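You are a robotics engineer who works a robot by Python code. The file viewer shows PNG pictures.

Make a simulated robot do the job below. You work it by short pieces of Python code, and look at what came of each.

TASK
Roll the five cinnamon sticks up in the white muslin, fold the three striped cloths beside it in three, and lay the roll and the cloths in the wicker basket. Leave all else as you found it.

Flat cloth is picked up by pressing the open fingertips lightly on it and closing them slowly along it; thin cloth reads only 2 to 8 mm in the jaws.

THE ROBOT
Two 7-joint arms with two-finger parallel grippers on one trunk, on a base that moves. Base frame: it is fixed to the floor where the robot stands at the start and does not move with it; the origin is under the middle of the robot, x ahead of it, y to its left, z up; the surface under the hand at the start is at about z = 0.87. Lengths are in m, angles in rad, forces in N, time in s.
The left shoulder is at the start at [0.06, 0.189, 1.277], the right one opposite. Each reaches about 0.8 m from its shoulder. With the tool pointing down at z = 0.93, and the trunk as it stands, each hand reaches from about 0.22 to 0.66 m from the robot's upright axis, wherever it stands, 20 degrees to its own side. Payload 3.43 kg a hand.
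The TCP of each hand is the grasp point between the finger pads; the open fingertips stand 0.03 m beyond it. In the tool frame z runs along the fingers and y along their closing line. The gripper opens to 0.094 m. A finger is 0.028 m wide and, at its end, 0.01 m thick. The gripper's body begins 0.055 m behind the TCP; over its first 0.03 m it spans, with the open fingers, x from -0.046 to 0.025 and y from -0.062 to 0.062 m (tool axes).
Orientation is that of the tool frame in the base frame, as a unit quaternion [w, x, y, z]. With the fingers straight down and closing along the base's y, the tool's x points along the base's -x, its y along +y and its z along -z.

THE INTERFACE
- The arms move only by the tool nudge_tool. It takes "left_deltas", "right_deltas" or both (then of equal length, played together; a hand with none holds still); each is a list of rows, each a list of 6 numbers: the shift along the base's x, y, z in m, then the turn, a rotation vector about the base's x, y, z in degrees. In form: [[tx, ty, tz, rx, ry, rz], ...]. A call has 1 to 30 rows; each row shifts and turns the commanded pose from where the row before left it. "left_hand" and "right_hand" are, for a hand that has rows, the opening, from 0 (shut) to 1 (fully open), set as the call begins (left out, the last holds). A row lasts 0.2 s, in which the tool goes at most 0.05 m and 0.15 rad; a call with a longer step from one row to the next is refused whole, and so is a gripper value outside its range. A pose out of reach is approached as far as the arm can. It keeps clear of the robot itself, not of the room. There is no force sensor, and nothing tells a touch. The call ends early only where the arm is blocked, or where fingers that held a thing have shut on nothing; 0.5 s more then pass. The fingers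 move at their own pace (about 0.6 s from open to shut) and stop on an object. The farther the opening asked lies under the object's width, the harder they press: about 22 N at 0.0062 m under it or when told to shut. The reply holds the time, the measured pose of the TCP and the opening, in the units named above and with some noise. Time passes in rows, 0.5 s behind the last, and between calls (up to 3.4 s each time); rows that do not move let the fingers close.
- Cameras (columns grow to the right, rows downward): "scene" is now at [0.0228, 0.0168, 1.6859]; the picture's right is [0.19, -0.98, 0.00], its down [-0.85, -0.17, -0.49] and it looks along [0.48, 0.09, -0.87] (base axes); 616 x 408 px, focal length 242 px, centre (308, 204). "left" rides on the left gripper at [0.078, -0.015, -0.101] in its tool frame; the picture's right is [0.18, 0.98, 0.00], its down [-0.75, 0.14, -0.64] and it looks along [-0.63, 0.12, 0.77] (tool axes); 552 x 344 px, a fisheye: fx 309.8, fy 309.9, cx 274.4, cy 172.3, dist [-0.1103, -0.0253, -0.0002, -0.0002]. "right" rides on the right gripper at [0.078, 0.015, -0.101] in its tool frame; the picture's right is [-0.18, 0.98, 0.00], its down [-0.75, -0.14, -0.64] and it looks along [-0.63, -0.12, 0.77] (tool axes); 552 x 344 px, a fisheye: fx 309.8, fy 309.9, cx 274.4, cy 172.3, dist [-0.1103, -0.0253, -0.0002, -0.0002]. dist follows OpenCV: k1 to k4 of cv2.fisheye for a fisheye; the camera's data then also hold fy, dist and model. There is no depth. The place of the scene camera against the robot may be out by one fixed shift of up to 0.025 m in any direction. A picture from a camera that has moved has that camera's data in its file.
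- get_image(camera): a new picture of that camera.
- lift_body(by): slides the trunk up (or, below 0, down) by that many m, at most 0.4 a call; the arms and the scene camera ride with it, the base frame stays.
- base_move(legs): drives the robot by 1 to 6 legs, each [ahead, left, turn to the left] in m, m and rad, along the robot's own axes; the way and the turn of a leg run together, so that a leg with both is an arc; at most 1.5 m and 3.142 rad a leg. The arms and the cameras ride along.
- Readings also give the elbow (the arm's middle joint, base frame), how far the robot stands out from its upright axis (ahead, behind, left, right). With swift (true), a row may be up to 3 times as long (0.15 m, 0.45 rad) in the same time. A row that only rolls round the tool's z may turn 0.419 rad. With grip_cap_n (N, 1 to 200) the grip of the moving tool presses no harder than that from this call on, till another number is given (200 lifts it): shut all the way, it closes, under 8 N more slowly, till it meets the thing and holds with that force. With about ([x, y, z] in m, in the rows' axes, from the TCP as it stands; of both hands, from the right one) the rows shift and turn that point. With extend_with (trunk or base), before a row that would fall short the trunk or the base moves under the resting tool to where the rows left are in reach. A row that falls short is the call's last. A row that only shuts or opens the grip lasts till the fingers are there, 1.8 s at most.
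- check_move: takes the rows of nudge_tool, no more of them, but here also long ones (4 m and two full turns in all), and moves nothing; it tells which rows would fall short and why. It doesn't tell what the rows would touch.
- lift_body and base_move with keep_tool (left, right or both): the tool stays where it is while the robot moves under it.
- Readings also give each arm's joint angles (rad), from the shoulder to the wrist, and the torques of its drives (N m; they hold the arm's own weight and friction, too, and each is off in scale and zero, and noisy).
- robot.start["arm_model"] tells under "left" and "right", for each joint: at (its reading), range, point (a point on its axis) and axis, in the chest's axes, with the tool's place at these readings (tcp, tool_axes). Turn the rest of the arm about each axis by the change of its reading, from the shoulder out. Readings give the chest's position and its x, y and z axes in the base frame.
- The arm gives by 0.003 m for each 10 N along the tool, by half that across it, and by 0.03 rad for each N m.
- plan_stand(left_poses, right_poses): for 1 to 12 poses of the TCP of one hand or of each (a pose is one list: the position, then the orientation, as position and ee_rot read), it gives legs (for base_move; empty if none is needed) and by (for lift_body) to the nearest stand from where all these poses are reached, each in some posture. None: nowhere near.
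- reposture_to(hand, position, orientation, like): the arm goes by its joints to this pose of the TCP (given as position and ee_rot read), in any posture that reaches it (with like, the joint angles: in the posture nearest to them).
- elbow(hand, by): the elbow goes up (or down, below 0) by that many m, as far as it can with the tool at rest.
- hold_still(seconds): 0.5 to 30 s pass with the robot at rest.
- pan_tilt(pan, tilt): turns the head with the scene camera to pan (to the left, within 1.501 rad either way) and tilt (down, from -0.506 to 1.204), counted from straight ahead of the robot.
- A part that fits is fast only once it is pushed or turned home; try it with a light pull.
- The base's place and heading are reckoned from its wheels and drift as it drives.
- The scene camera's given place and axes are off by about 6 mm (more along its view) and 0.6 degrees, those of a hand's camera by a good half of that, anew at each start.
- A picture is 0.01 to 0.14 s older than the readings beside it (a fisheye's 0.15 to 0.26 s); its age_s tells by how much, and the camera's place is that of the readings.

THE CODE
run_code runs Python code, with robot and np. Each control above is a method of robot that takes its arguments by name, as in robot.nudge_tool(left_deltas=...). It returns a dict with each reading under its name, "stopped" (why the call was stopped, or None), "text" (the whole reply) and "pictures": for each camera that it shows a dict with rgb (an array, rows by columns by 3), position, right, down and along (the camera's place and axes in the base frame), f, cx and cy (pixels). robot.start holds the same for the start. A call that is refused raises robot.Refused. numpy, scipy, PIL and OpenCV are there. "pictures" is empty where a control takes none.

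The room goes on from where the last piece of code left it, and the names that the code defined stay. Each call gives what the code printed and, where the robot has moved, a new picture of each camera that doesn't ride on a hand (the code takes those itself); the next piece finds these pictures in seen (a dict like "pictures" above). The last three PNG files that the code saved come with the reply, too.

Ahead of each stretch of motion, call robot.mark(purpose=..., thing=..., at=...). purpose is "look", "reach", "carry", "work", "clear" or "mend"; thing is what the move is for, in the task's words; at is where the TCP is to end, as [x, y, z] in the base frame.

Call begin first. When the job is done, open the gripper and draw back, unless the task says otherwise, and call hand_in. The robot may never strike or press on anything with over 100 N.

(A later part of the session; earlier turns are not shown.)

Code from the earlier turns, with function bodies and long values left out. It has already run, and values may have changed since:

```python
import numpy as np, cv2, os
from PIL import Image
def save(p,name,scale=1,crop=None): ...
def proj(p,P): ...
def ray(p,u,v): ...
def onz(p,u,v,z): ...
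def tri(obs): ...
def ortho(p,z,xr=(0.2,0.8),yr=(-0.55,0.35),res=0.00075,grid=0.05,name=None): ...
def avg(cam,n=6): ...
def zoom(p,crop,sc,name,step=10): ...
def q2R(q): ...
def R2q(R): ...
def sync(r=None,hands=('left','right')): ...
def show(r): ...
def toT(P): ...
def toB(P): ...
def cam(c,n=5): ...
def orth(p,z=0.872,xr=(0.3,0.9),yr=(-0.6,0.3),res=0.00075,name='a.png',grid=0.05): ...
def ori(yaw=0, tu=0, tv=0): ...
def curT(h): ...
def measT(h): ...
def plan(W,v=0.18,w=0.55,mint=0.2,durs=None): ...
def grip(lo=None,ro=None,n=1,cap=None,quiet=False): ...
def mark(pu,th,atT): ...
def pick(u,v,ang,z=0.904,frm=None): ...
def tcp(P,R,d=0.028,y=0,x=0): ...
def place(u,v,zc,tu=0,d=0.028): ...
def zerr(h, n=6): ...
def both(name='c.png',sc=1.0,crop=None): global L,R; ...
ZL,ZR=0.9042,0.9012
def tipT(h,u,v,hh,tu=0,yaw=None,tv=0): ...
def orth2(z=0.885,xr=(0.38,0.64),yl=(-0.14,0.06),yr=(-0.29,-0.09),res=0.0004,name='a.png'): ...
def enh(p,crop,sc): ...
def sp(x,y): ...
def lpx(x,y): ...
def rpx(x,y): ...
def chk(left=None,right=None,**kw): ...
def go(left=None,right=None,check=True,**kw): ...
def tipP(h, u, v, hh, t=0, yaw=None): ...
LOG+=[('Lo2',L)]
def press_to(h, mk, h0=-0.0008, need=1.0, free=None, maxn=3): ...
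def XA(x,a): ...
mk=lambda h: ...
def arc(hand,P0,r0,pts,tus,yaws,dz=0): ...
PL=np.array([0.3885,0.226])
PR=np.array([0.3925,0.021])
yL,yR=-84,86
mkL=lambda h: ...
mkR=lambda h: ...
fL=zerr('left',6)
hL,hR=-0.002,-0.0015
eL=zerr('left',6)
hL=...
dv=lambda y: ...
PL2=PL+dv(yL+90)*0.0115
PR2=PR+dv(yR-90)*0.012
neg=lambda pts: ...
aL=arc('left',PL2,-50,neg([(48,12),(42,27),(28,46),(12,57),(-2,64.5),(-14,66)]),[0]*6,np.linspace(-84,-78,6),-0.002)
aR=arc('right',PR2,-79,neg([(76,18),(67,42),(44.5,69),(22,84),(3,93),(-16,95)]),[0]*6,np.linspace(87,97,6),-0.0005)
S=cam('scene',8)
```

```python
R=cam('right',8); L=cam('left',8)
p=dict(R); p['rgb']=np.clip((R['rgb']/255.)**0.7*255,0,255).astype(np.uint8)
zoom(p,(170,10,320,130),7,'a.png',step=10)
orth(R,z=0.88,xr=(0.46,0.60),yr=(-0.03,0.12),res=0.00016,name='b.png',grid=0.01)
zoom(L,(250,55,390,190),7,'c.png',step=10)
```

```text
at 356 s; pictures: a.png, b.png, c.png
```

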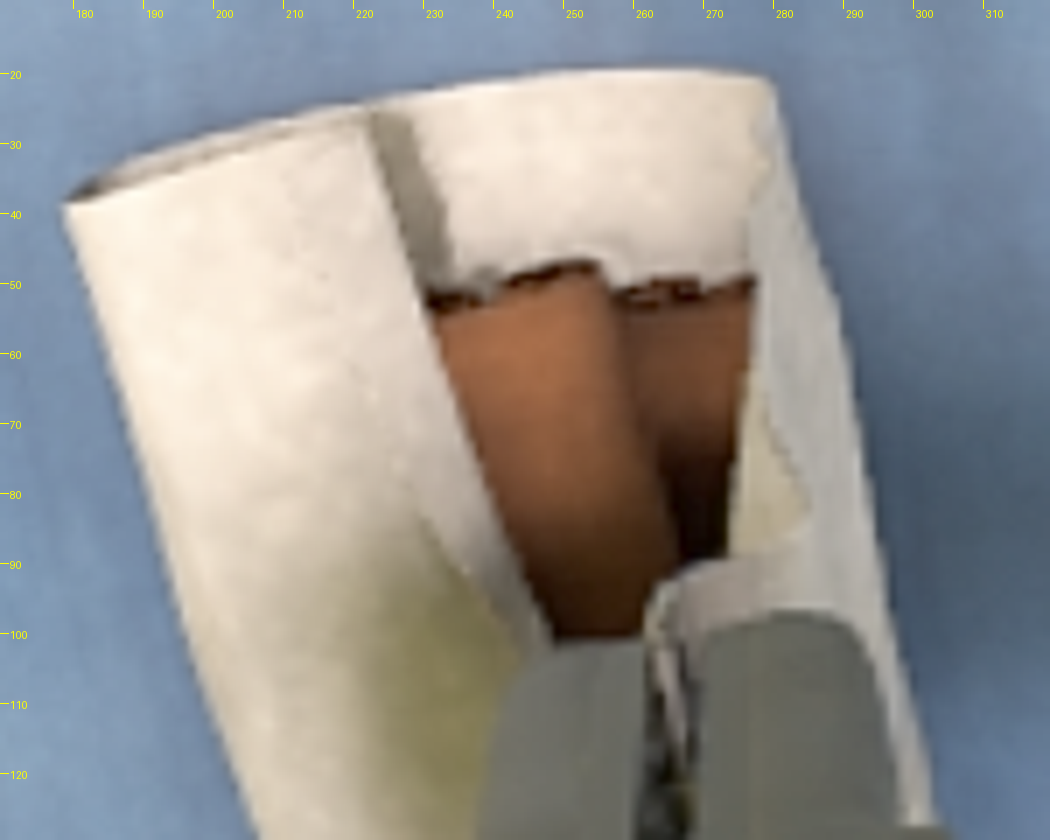

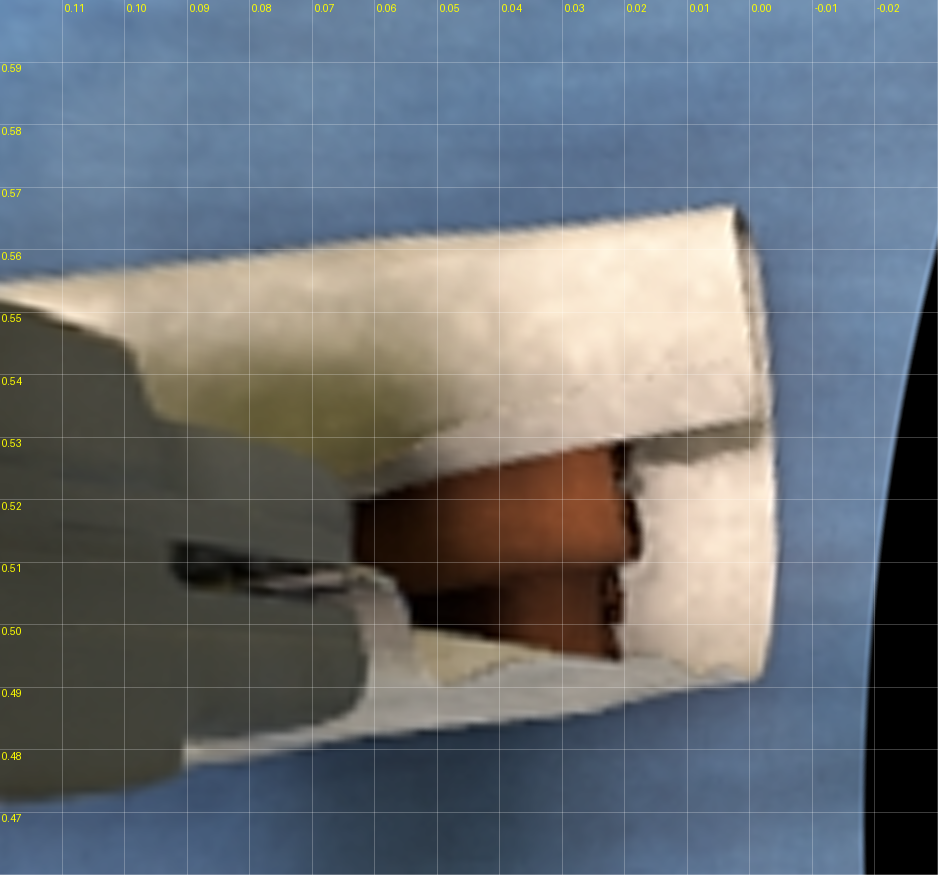

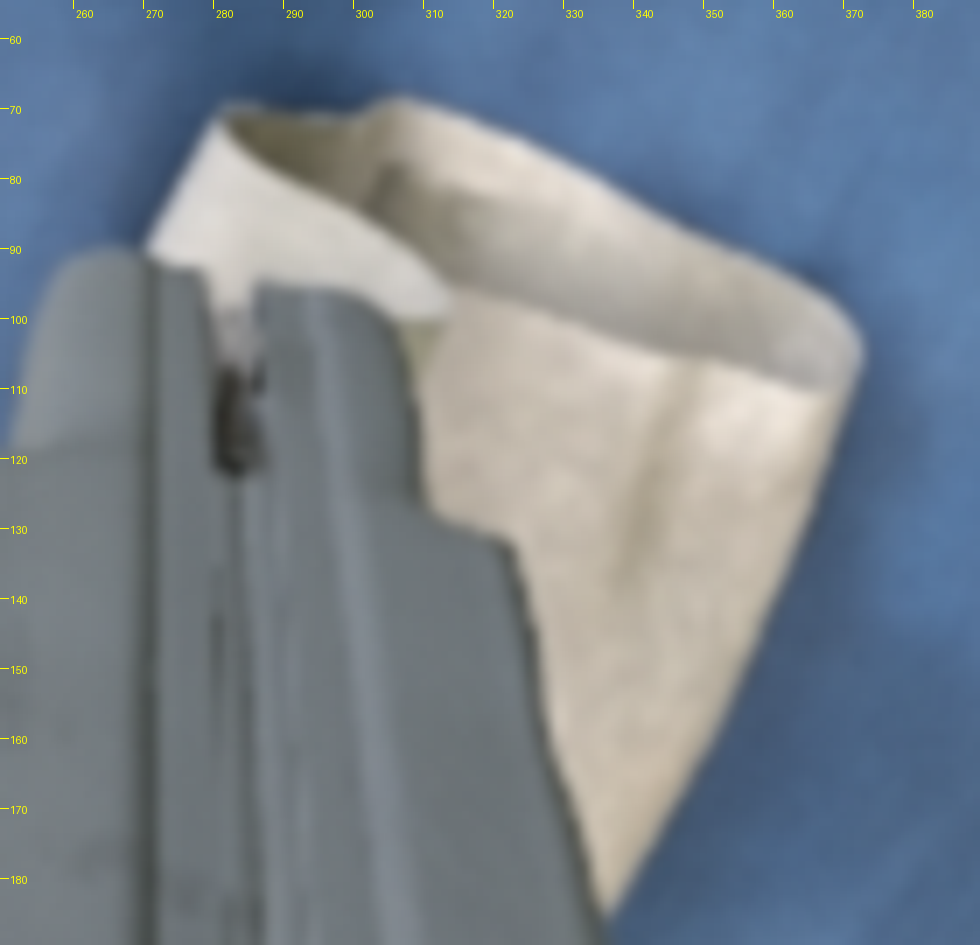

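```python
aL=arc('left',PL2,-50,neg([(-22,77)]),[0],[-77],-0.002)
aR=arc('right',PR2,-79,neg([(-24,105)]),[0],[98],-0.0005)
r=go(left=aL,right=aR,durs=[0.6],quiet=True)
R=cam('right',6); L=cam('left',6)
p=dict(R); p['rgb']=np.clip((R['rgb']/255.)**0.7*255,0,255).astype(np.uint8)
a=np.array(zoom(p,(170,10,320,130),5,'a.png',step=10)); b=np.array(zoom(L,(240,55,390,175),5,'a.png',step=10))
Image.fromarray(np.hstack([b,a])).save('a.png')
orth(R,z=0.88,xr=(0.46,0.60),yr=(-0.03,0.12),res=0.00016,name='b.png',grid=0.01)
S=cam('scene',8); zoom(S,(245,190,345,250),10,'s.png',step=10)
print(r['left_opening'],r['right_opening'])
```

```text
0.0018 0.002
at 357 s; pictures: scene, a.png, b.png, s.png
```

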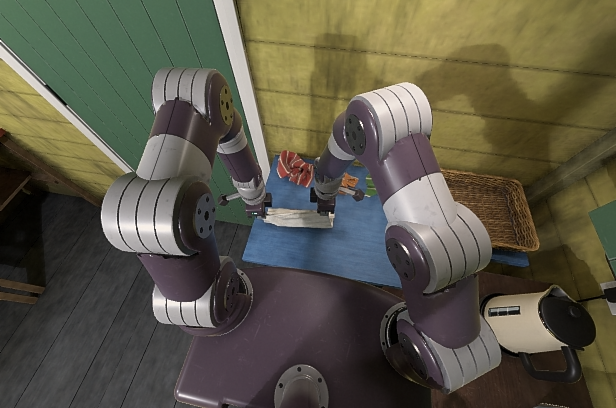

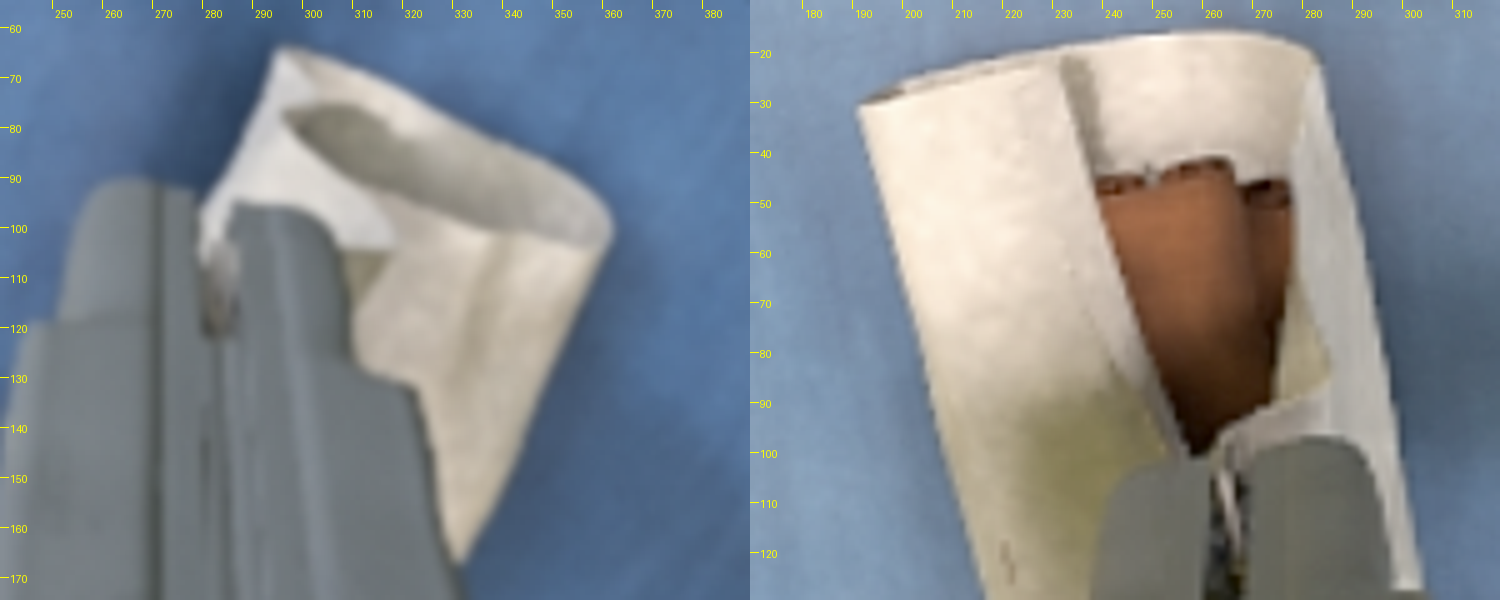

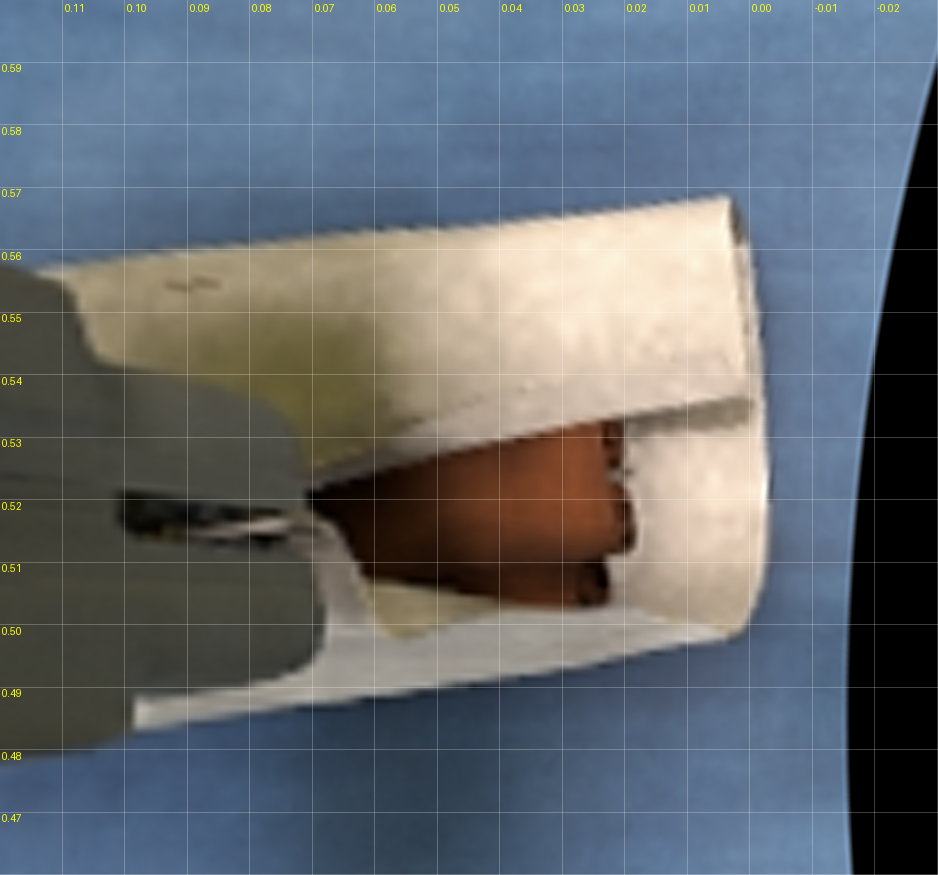

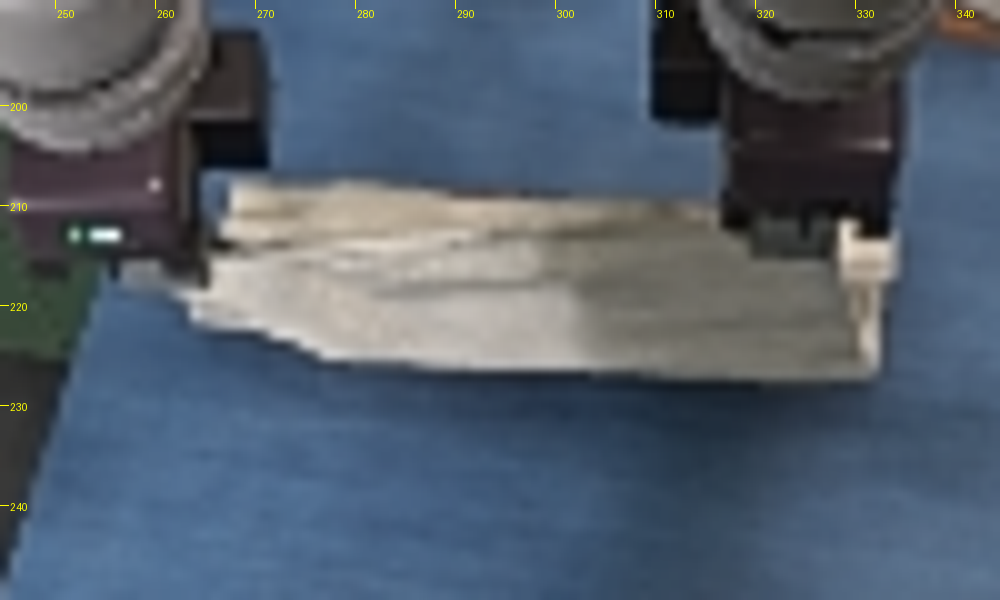

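```python
aL=arc('left',PL2,-50,neg([(-35,75),(-46,69),(-60,54),(-69,39),(-72,32)]),[0,-2,-6,-10,-12],np.linspace(-76,-72,5),-0.002)
aR=arc('right',PR2,-79,neg([(-44,101),(-62,92),(-84,70),(-95,46),(-97,28)]),[0,0,-3,-8,-12],np.linspace(99,105,5),-0.0005)
r=go(left=aL,right=aR,durs=[0.4,0.4,0.4,0.4,0.4])
both('c.png',1.4)
S=cam('scene',8); zoom(S,(245,180,345,250),10,'s.png',step=10)
a=np.array(orth(L,z=0.89,xr=(0.44,0.62),yr=(0.15,0.30),res=0.00025,name=None,grid=0.01))
b=np.array(orth(R,z=0.887,xr=(0.44,0.62),yr=(-0.03,0.12),res=0.00025,name=None,grid=0.01))
Image.fromarray(np.hstack([a,b])).save('a.png')
```

```text
t 359.8 stopped None
left [0.4936 0.307  0.935 ] err mm [-1.8  2.7  1.5] deg [0.2 0.3 0.2] open 0.0018 q [ 0.11  0.76  0.63  1.44 -0.05  0.52 -1.31] tau [0.14, -12.87, -7.05, -3.3, -0.16, 0.24, 0.19]
right [0.5752 0.1131 0.9282] err mm [-0.2 -0.5  0.2] deg [-0.2  0.3 -0.1] open 0.002 q [-0.46  1.26  0.03  1.23  0.13  0.81 -1.48] tau [0.9, -14.36, -11.31, -3.68, 0.0, 0.25, 0.15]
at 360 s; pictures: scene, c.png, s.png, a.png
```

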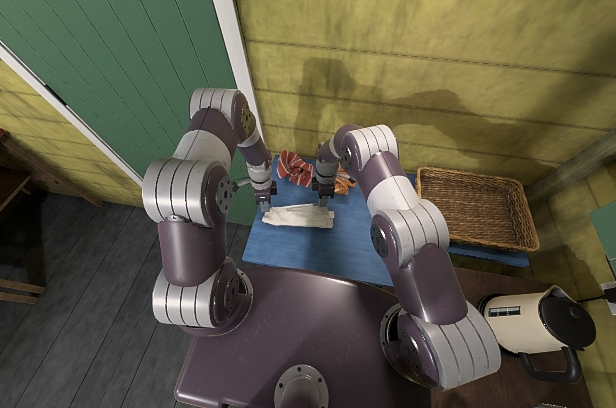

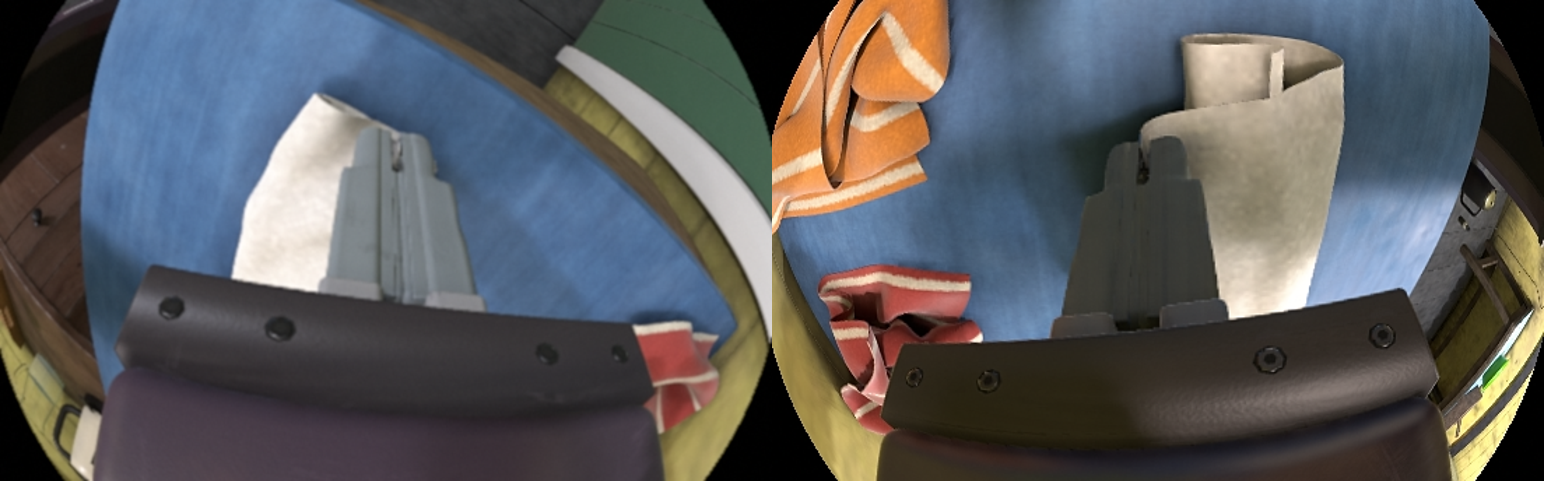

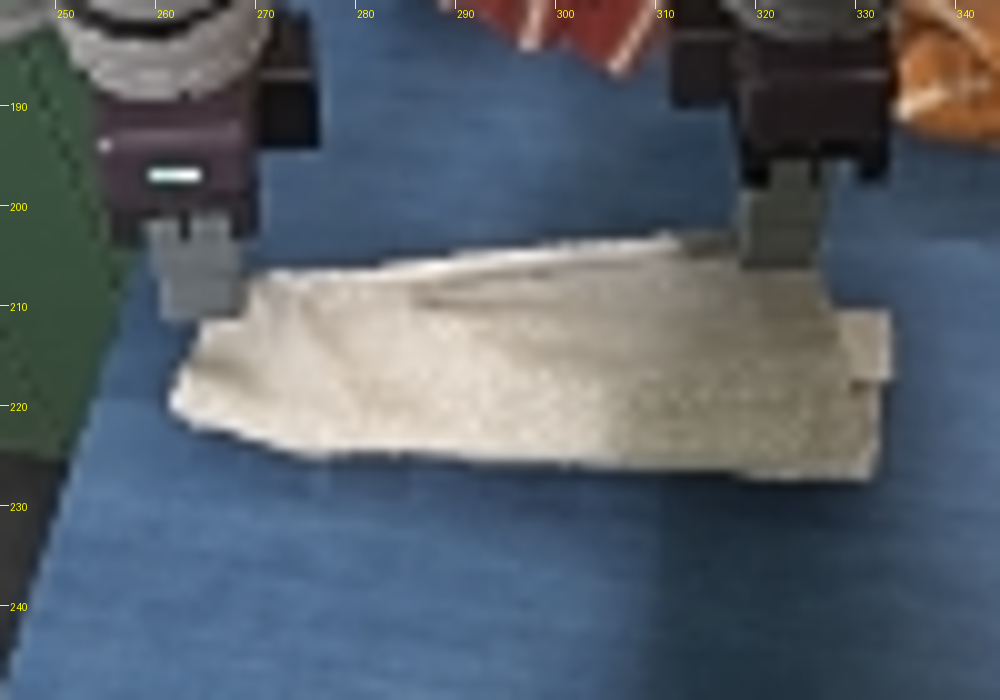

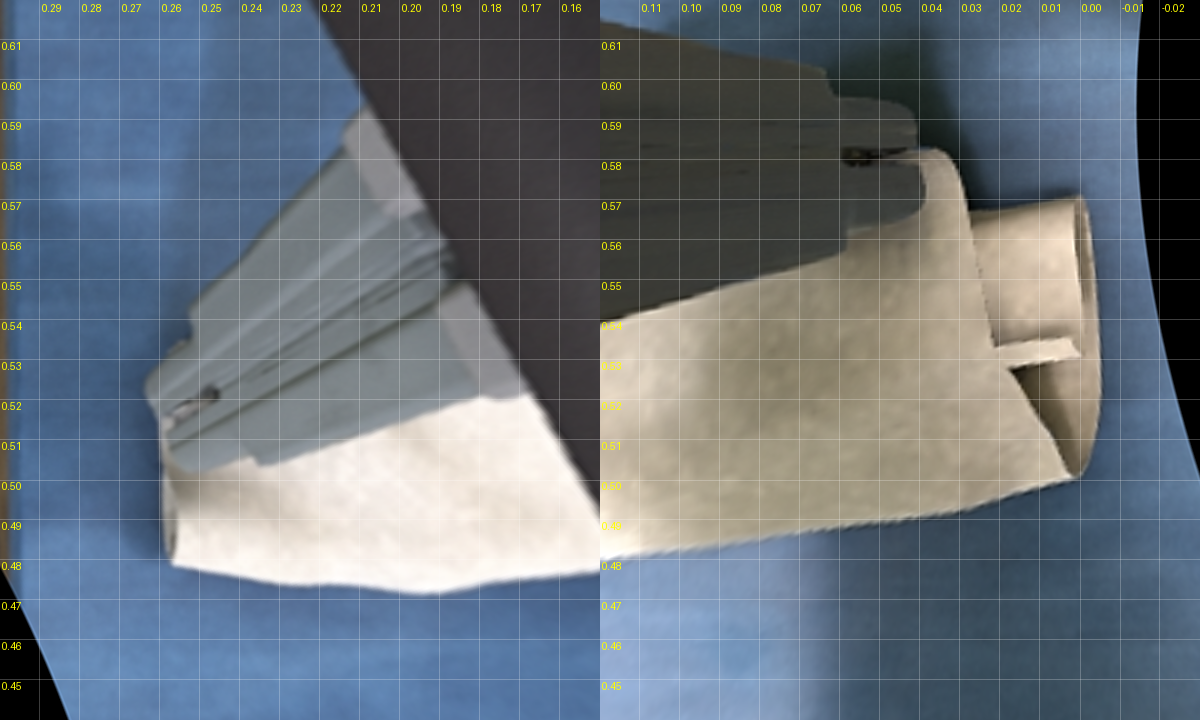

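```python
aL=arc('left',PL2,-50,neg([(-83,22)]),[-12],[-72],-0.002)
aR=arc('right',PR2,-79,neg([(-96,13)]),[-12],[105],-0.0005)
r=go(left=aL,right=aR,durs=[0.6],quiet=True)
both('a.png',1.4)
aL=arc('left',PL2,-50,neg([(-94,20),(-116,14)]),[-8,-4],[-74,-76],-0.002)
aR=arc('right',PR2,-79,neg([(-107,11),(-128,9)]),[-8,-4],[104,102],-0.0005)
mark('clear','muslin',(0.61,0.055,ZR+0.05))
r=go(left=aL,right=aR,lo=0.018,ro=0.018,cap=20,durs=[0.6,0.6])
both('c.png',1.4)
S=cam('scene',8); zoom(S,(245,180,345,250),10,'s.png',step=10)
```

```text
t 363.0 stopped None
left [0.5316 0.3184 0.9175] err mm [-2.1  2.8  1.4] deg [0.1 0.2 0.1] open 0.0178 q [ 0.13  0.82  0.62  1.36 -0.03  0.4  -1.42] tau [-0.33, -12.61, -7.74, -4.21, 0.03, 0.24, 0.21]
right [0.6011 0.1204 0.9096] err mm [-0. -1. -0.] deg [-0.3  0.1 -0. ] open 0.0178 q [-0.47  1.3   0.04  1.19  0.04  0.67 -1.35] tau [-0.02, -15.32, -10.99, -3.91, 0.04, 0.04, 0.12]
at 363 s; pictures: scene, a.png, c.png, s.png
```

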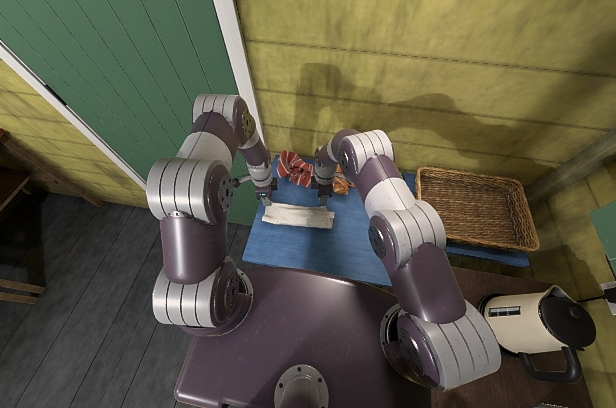

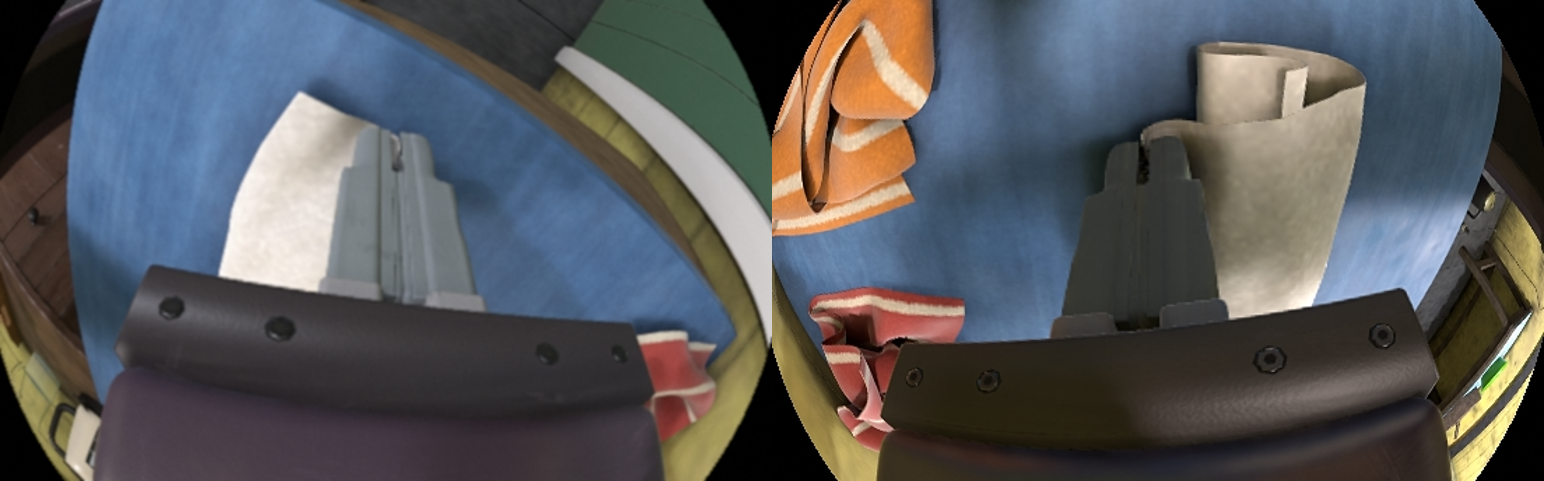

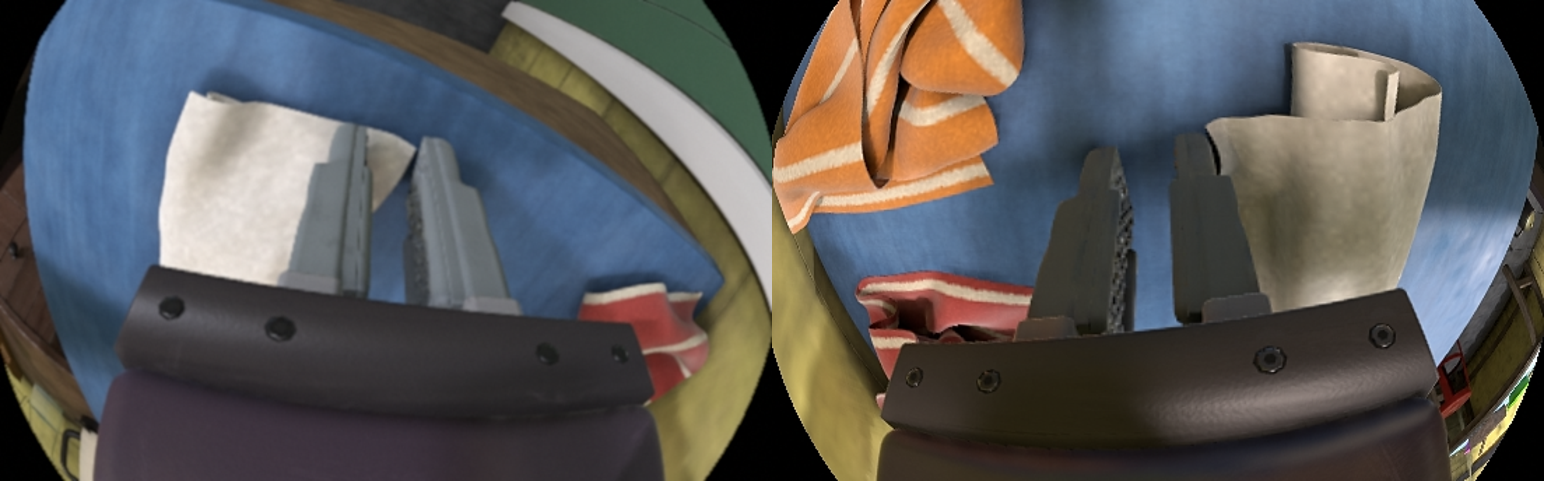

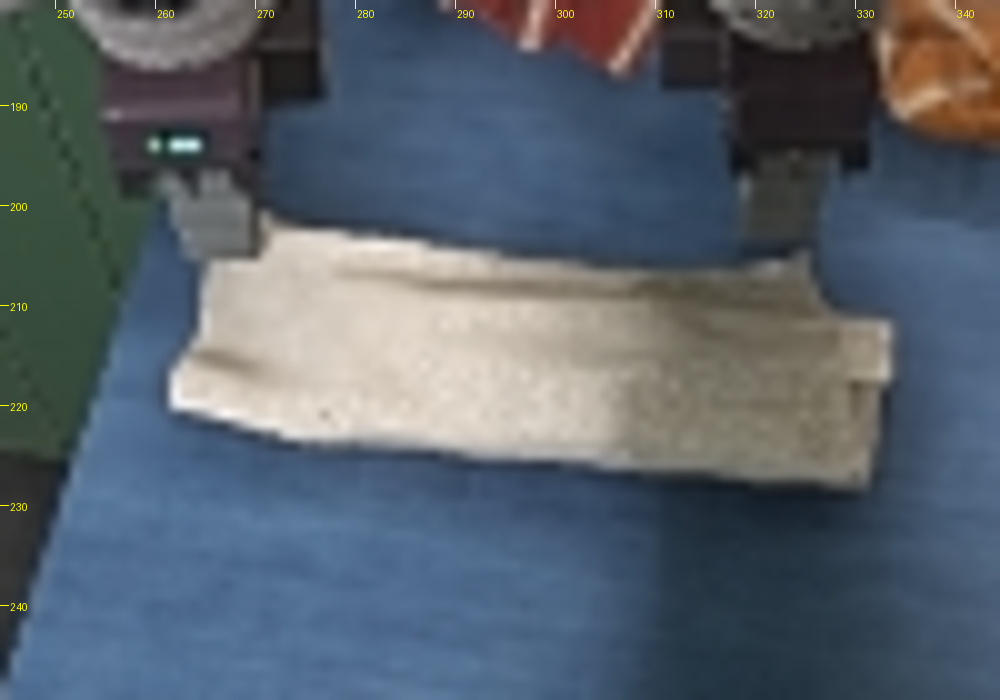

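```python
both('c.png',1.4); LOG.append(L); LOG.append(R)
r=go(left=[tipT('left',0.565,0.252,0.05,yaw=-80,tu=0),tipT('left',0.60,0.17,0.11,yaw=-90)],
     right=[tipT('right',0.612,0.05,0.05,yaw=98,tu=0),tipT('right',0.61,-0.05,0.11,yaw=90)],v=0.18)
both('c.png',1.4); LOG.append(L); LOG.append(R)
S=cam('scene',8); orth(S,z=0.885,xr=(0.32,0.82),yr=(-0.32,0.32),res=0.0006,name='b.png')
a=np.array(orth(L,z=0.885,xr=(0.44,0.82),yr=(0.0,0.30),res=0.0005,name=None,grid=0.02))
b=np.array(orth(R,z=0.882,xr=(0.44,0.82),yr=(-0.28,0.12),res=0.0005,name=None,grid=0.02))
Image.fromarray(np.hstack([a,b])).save('a.png')
```

```text
t 364.6 stopped None
left [0.5759 0.2387 1.0155] err mm [-1.   1.9  1.3] deg [ 0.2 -0.1  0.1] open 0.0178 q [-0.08  0.6   0.55  1.45 -0.01  0.53 -1.47] tau [0.32, -13.08, -8.19, -4.73, 0.01, 0.02, 0.14]
right [0.6118 0.0183 1.0112] err mm [ 0.1 -1.1  0. ] deg [-0.   0.2 -0.2] open 0.0178 q [-0.28  0.88  0.13  1.58  0.    0.55 -1.3 ] tau [0.2, -12.58, -10.47, -3.39, 0.0, 0.1, 0.13]
at 365 s; pictures: scene, c.png, b.png, a.png
```

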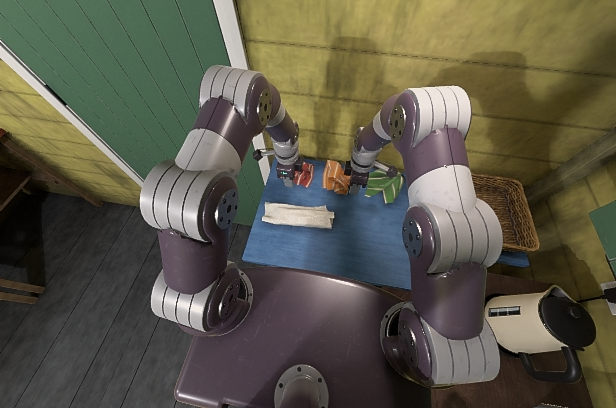

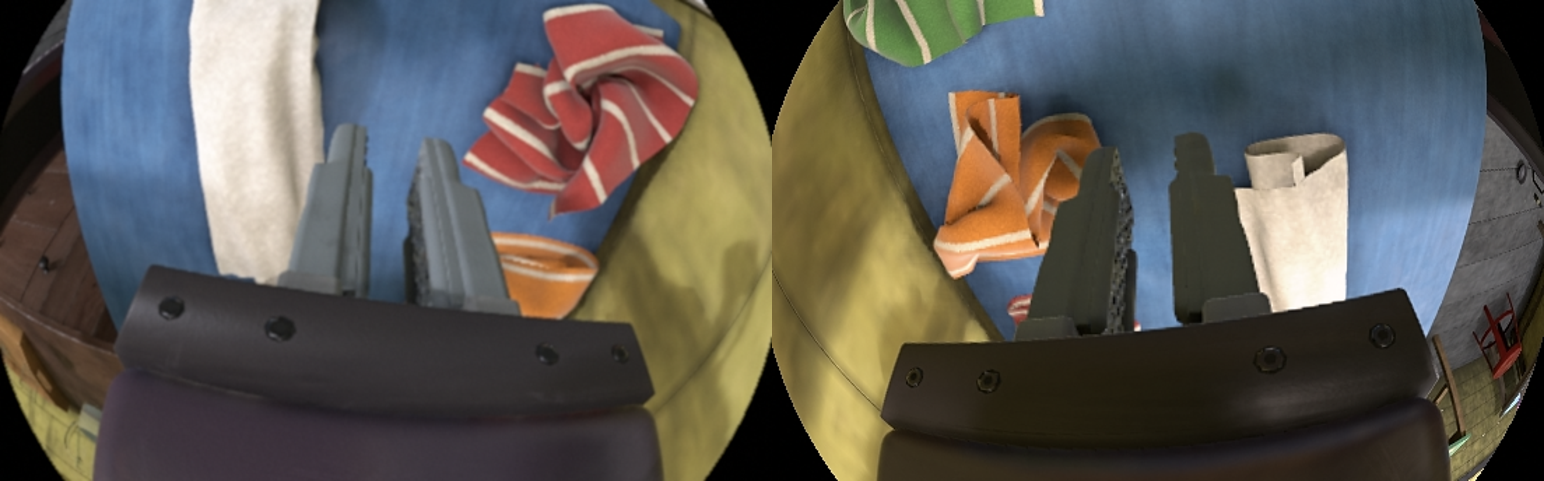

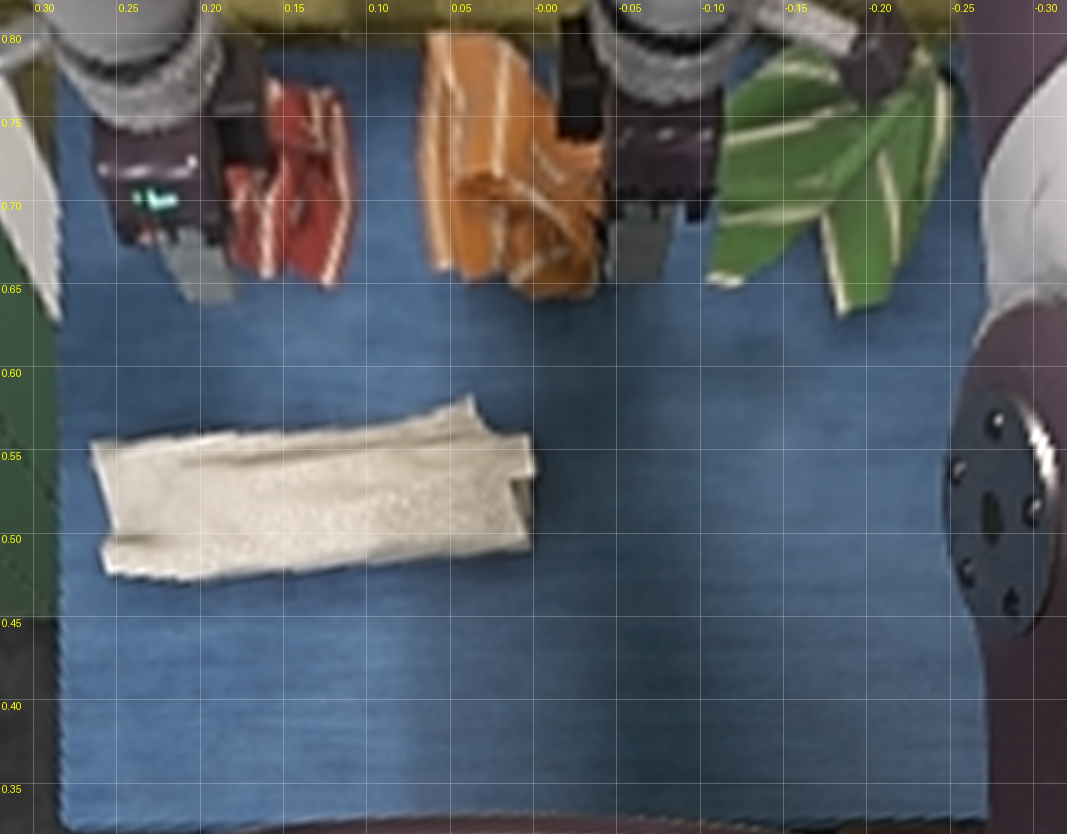

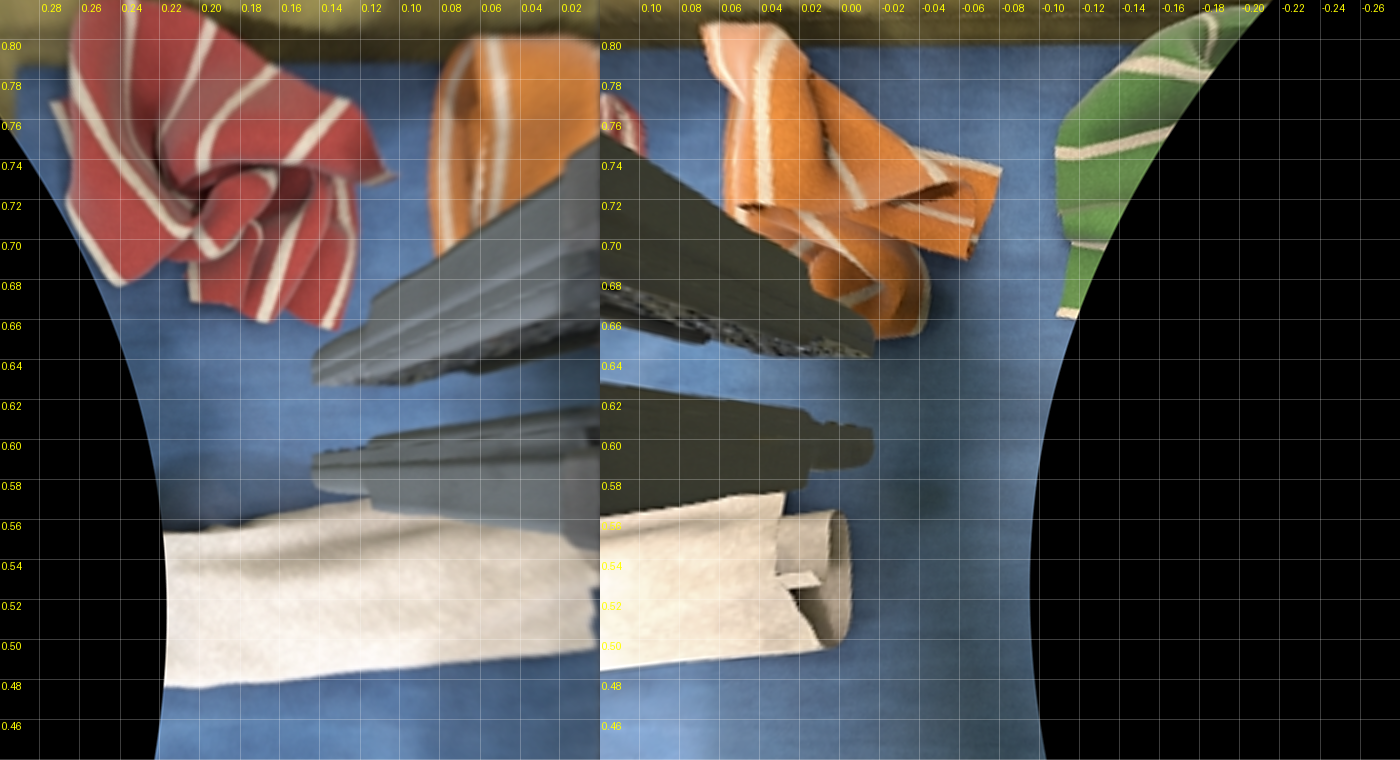

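```python
print(len(LOG))
def greenbox(p):
    a=p['rgb'].astype(int); m=(a[...,1]>a[...,0]+15)&(a[...,1]>a[...,2]+25)&(a[...,1]>70)
    return m
out=[]
for i,p in enumerate(LOG):
    try:
        q=proj(p,np.array([0.71,-0.18,0.885]))
    except Exception as e:
        print(i,e); continue
    print(i,np.round(p['position'],3),np.round(q,0),greenbox(p).sum())
```

```text
13
0 tuple indices must be integers or slices, not str
1 tuple indices must be integers or slices, not str
2 tuple indices must be integers or slices, not str
3 tuple indices must be integers or slices, not str
4 tuple indices must be integers or slices, not str
5 tuple indices must be integers or slices, not str
6 tuple indices must be integers or slices, not str
7 tuple indices must be integers or slices, not str
8 tuple indices must be integers or slices, not str
9 [0.538 0.328 1.021] [247. 363.] 0
10 [ 0.621 -0.026  1.011] [-10000. -10000.] 148
11 [0.583 0.249 1.117] [302. 293.] 0
12 [ 0.597 -0.128  1.113] [125. -34.] 3294
at 365 s; pictures: none, as the robot has not moved
```

```python
PICS=[]
for i,e in enumerate(LOG):
    for x in (e if isinstance(e,tuple) else (e,)):
        if isinstance(x,dict) and 'rgb' in x: PICS.append(x)
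for i,p in enumerate(PICS):
    print(i,np.round(p['position'],3),np.round(proj(p,np.array([0.71,-0.18,0.885])),0),greenbox(p).sum())
```

```text
0 [0.605 0.218 1.006] [289. 348.] 0
1 [ 0.471 -0.038  1.009] [492. 236.] 3645
2 [ 0.444 -0.359  1.133] [ 96. 182.] 2961
3 [0.557 0.205 1.005] [321. 345.] 0
4 [ 0.444 -0.358  1.133] [ 96. 182.] 2842
5 [0.495 0.227 1.005] [369. 345.] 0
6 [0.564 0.109 1.075] [348. 267.] 198
7 [ 0.547 -0.277  1.073] [106. 144.] 7951
8 [0.644 0.219 1.116] [268. 279.] 0
9 [0.538 0.328 1.021] [247. 363.] 0
10 [ 0.621 -0.026  1.011] [-10000. -10000.] 148
11 [0.583 0.249 1.117] [302. 293.] 0
12 [ 0.597 -0.128  1.113] [125. -34.] 3294
at 365 s; pictures: none, as the robot has not moved
```

```python
a=np.array(orth(PICS[7],z=0.878,xr=(0.61,0.83),yr=(-0.28,-0.06),res=0.0003,name=None,grid=0.02))
b=np.array(orth(PICS[1],z=0.878,xr=(0.61,0.83),yr=(-0.28,-0.06),res=0.0003,name=None,grid=0.02))
Image.fromarray(np.hstack([a,b])).save('a.png')
a=np.array(orth(PICS[2],z=0.878,xr=(0.61,0.83),yr=(-0.28,-0.06),res=0.0003,name=None,grid=0.02))
b=np.array(orth(S,z=0.878,xr=(0.61,0.83),yr=(-0.28,-0.06),res=0.0003,name=None,grid=0.02))
Image.fromarray(np.hstack([a,b])).save('b.png')
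zoom(PICS[7],(20,70,190,220),6,'c.png',step=10)
```

```text
at 365 s; pictures: a.png, b.png, c.png
```

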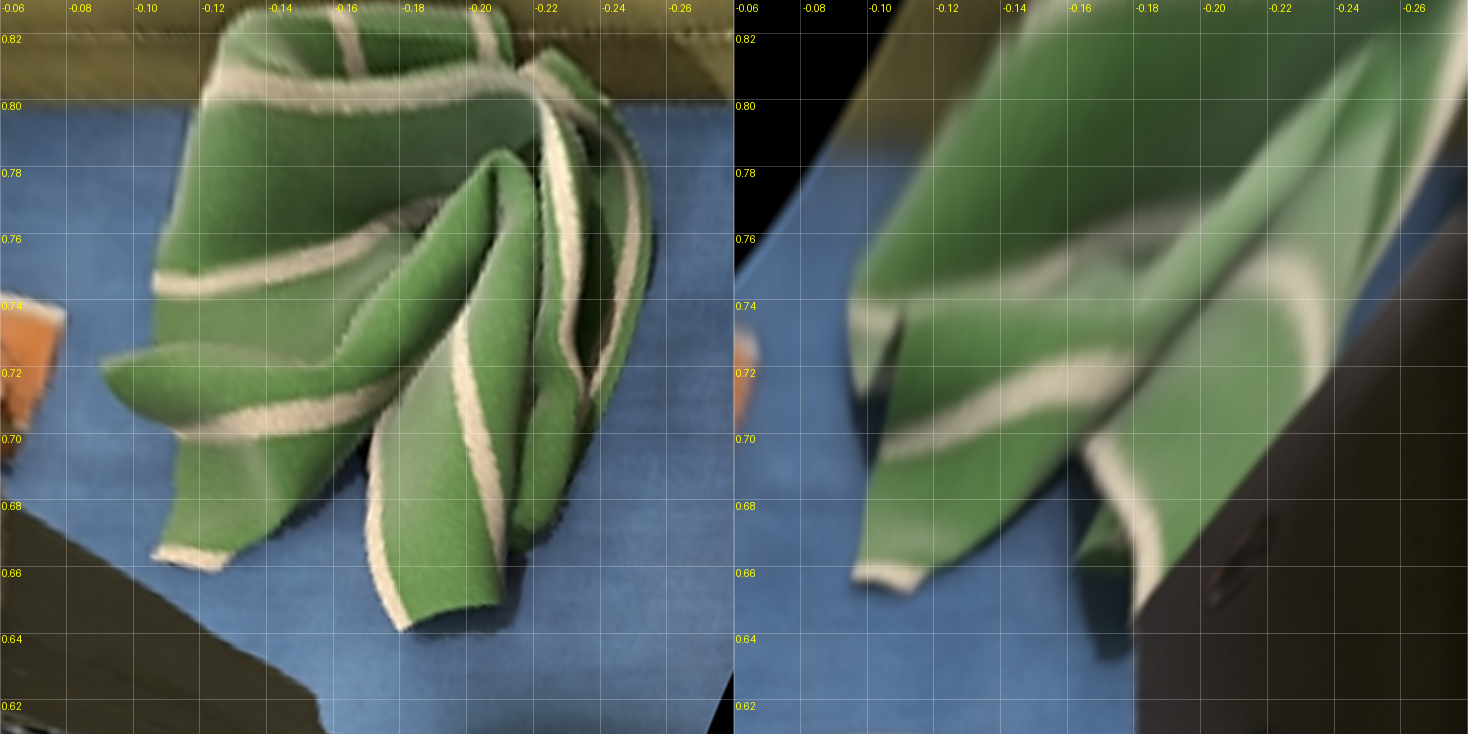

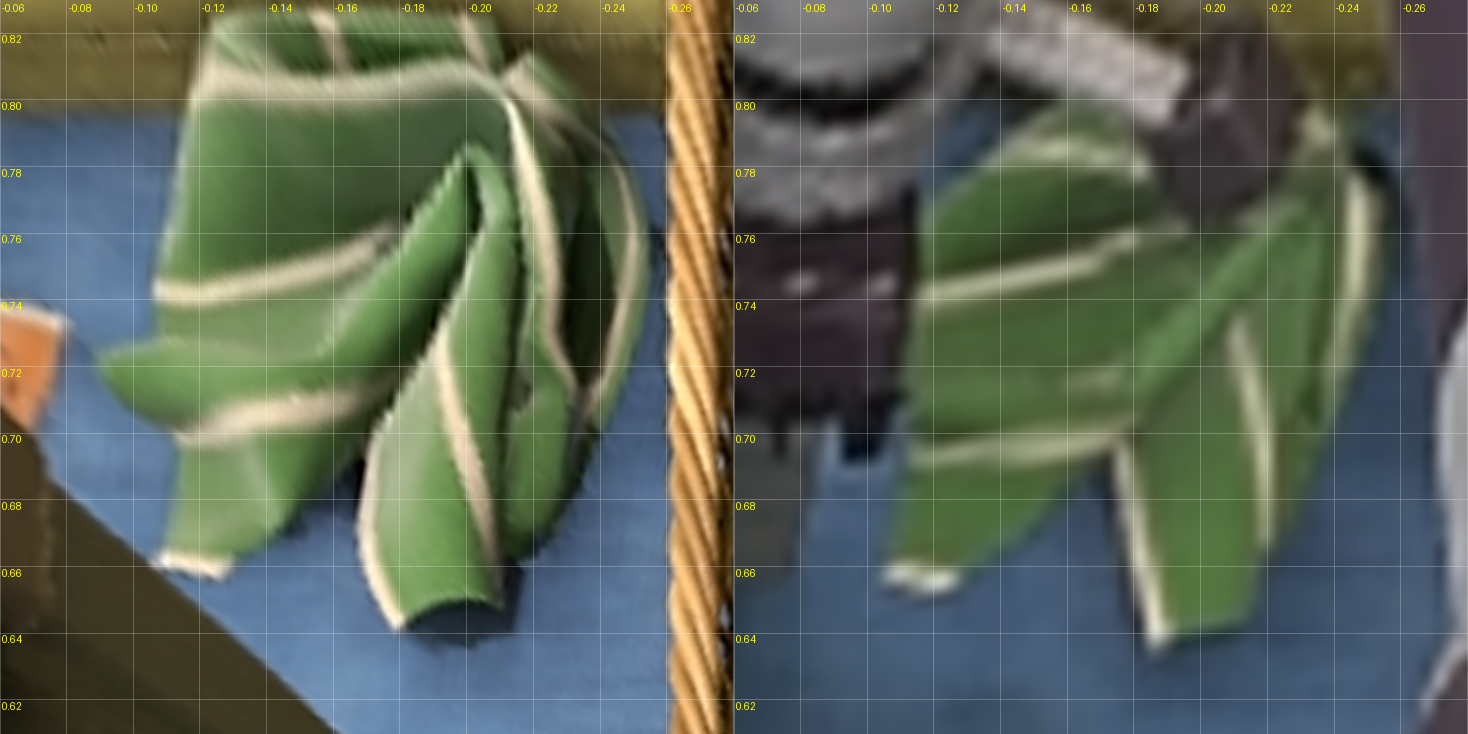

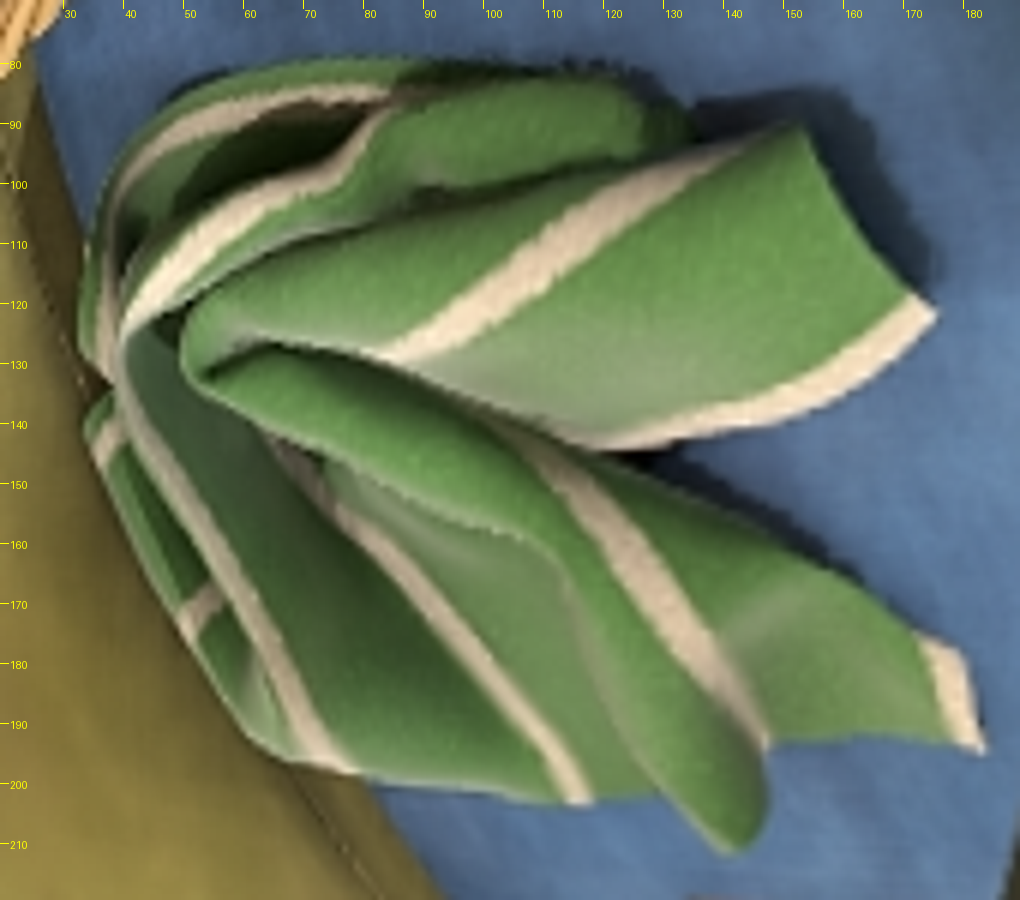

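```python
def tri2(obs):
    # obs: list of (picture, (u,v) seen in an ortho at height z, z)
    A=np.zeros((3,3)); b=np.zeros(3)
    for p,uv,z in obs:
        c=np.array(p['position']); d=np.array([uv[0],uv[1],z])-c; d/=np.linalg.norm(d)
        M=np.eye(3)-np.outer(d,d); A+=M; b+=M@c
    X=np.linalg.solve(A,b)
    res=[]
    for p,uv,z in obs:
        c=np.array(p['position']); d=np.array([uv[0],uv[1],z])-c; d/=np.linalg.norm(d); w=X-c
        res.append(round(1000*np.linalg.norm(w-d*(w@d)),1))
    return X.round(4),res
print('G1',tri2([(PICS[7],(0.6625,-0.1055),0.878),(PICS[2],(0.661,-0.1055),0.878),(PICS[12],(0.6615,-0.1085),0.882),(PICS[1],(0.656,-0.0955),0.878)]))
print('G2',tri2([(PICS[7],(0.6405,-0.1805),0.878),(PICS[2],(0.641,-0.179),0.878),(PICS[1],(0.644,-0.180),0.878),(S,(0.6345,-0.1845),0.878)]))
for t in (0,4,8):
    print(t,chk(left=[tipP('left',0.64,-0.05,0.08,t),tipP('left',0.672,-0.106,0.0,t)],right=[tipT('right',0.58,-0.24,0.11),tipT('right',0.58,-0.27,0.11)]))
```

```text
G1 (array([ 0.6649, -0.1021,  0.8726]), [np.float64(1.1), np.float64(1.4), np.float64(5.6), np.float64(3.9)])
G2 (array([ 0.6389, -0.1811,  0.8792]), [np.float64(0.9), np.float64(1.2), np.float64(4.1), np.float64(5.7)])
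CHECK (10 rows): left hand would fall short: row 9, 10 (row 9: joint 6 at its end (1 is at the shoulder); short by 0.009 m and 0.0 rad; no clear posture reaches the last pose from here; it does with the base 0.2 m ahead and 0.0 to the left; with extend_with the robot looks for a place from which the rows are in reach)
0 False
4 True
8 True
at 365 s; pictures: scene
```

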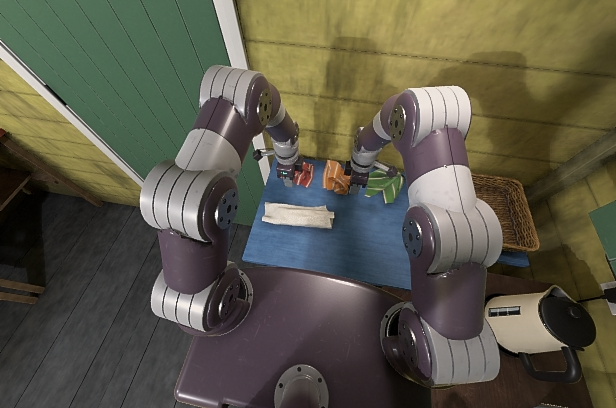

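```python
for t in (2,2.5,3,3.5):
    print(t,chk(left=[tipT('left',0.64,-0.02,0.09,tu=t),tipT('left',0.665,-0.095,0.03,tu=t),tipT('left',0.671,-0.102,-0.002,tu=t)],right=[tipT('right',0.56,-0.17,0.10,yaw=55),tipT('right',0.53,-0.21,0.07,yaw=15),tipT('right',0.53,-0.21,0.07,yaw=15)]))
```

```text
CHECK (13 rows): left hand would fall short: row 13 (row 13: joint 6 at its end (1 is at the shoulder); short by 0.021 m and 0.0 rad; no clear posture reaches the last pose from here; it does with the base 0.2 m ahead and 0.0 to the left; with extend_with the robot looks for a place from which the rows are in reach)
2 False
CHECK (13 rows): left hand would fall short: row 13 (row 13: joint 6 at its end (1 is at the shoulder); short by 0.012 m and 0.0 rad; no clear posture reaches the last pose from here; it does with the base 0.2 m ahead and 0.0 to the left; with extend_with the robot looks for a place from which the rows are in reach)
2.5 False
3 True
3.5 True
at 365 s; pictures: scene
```

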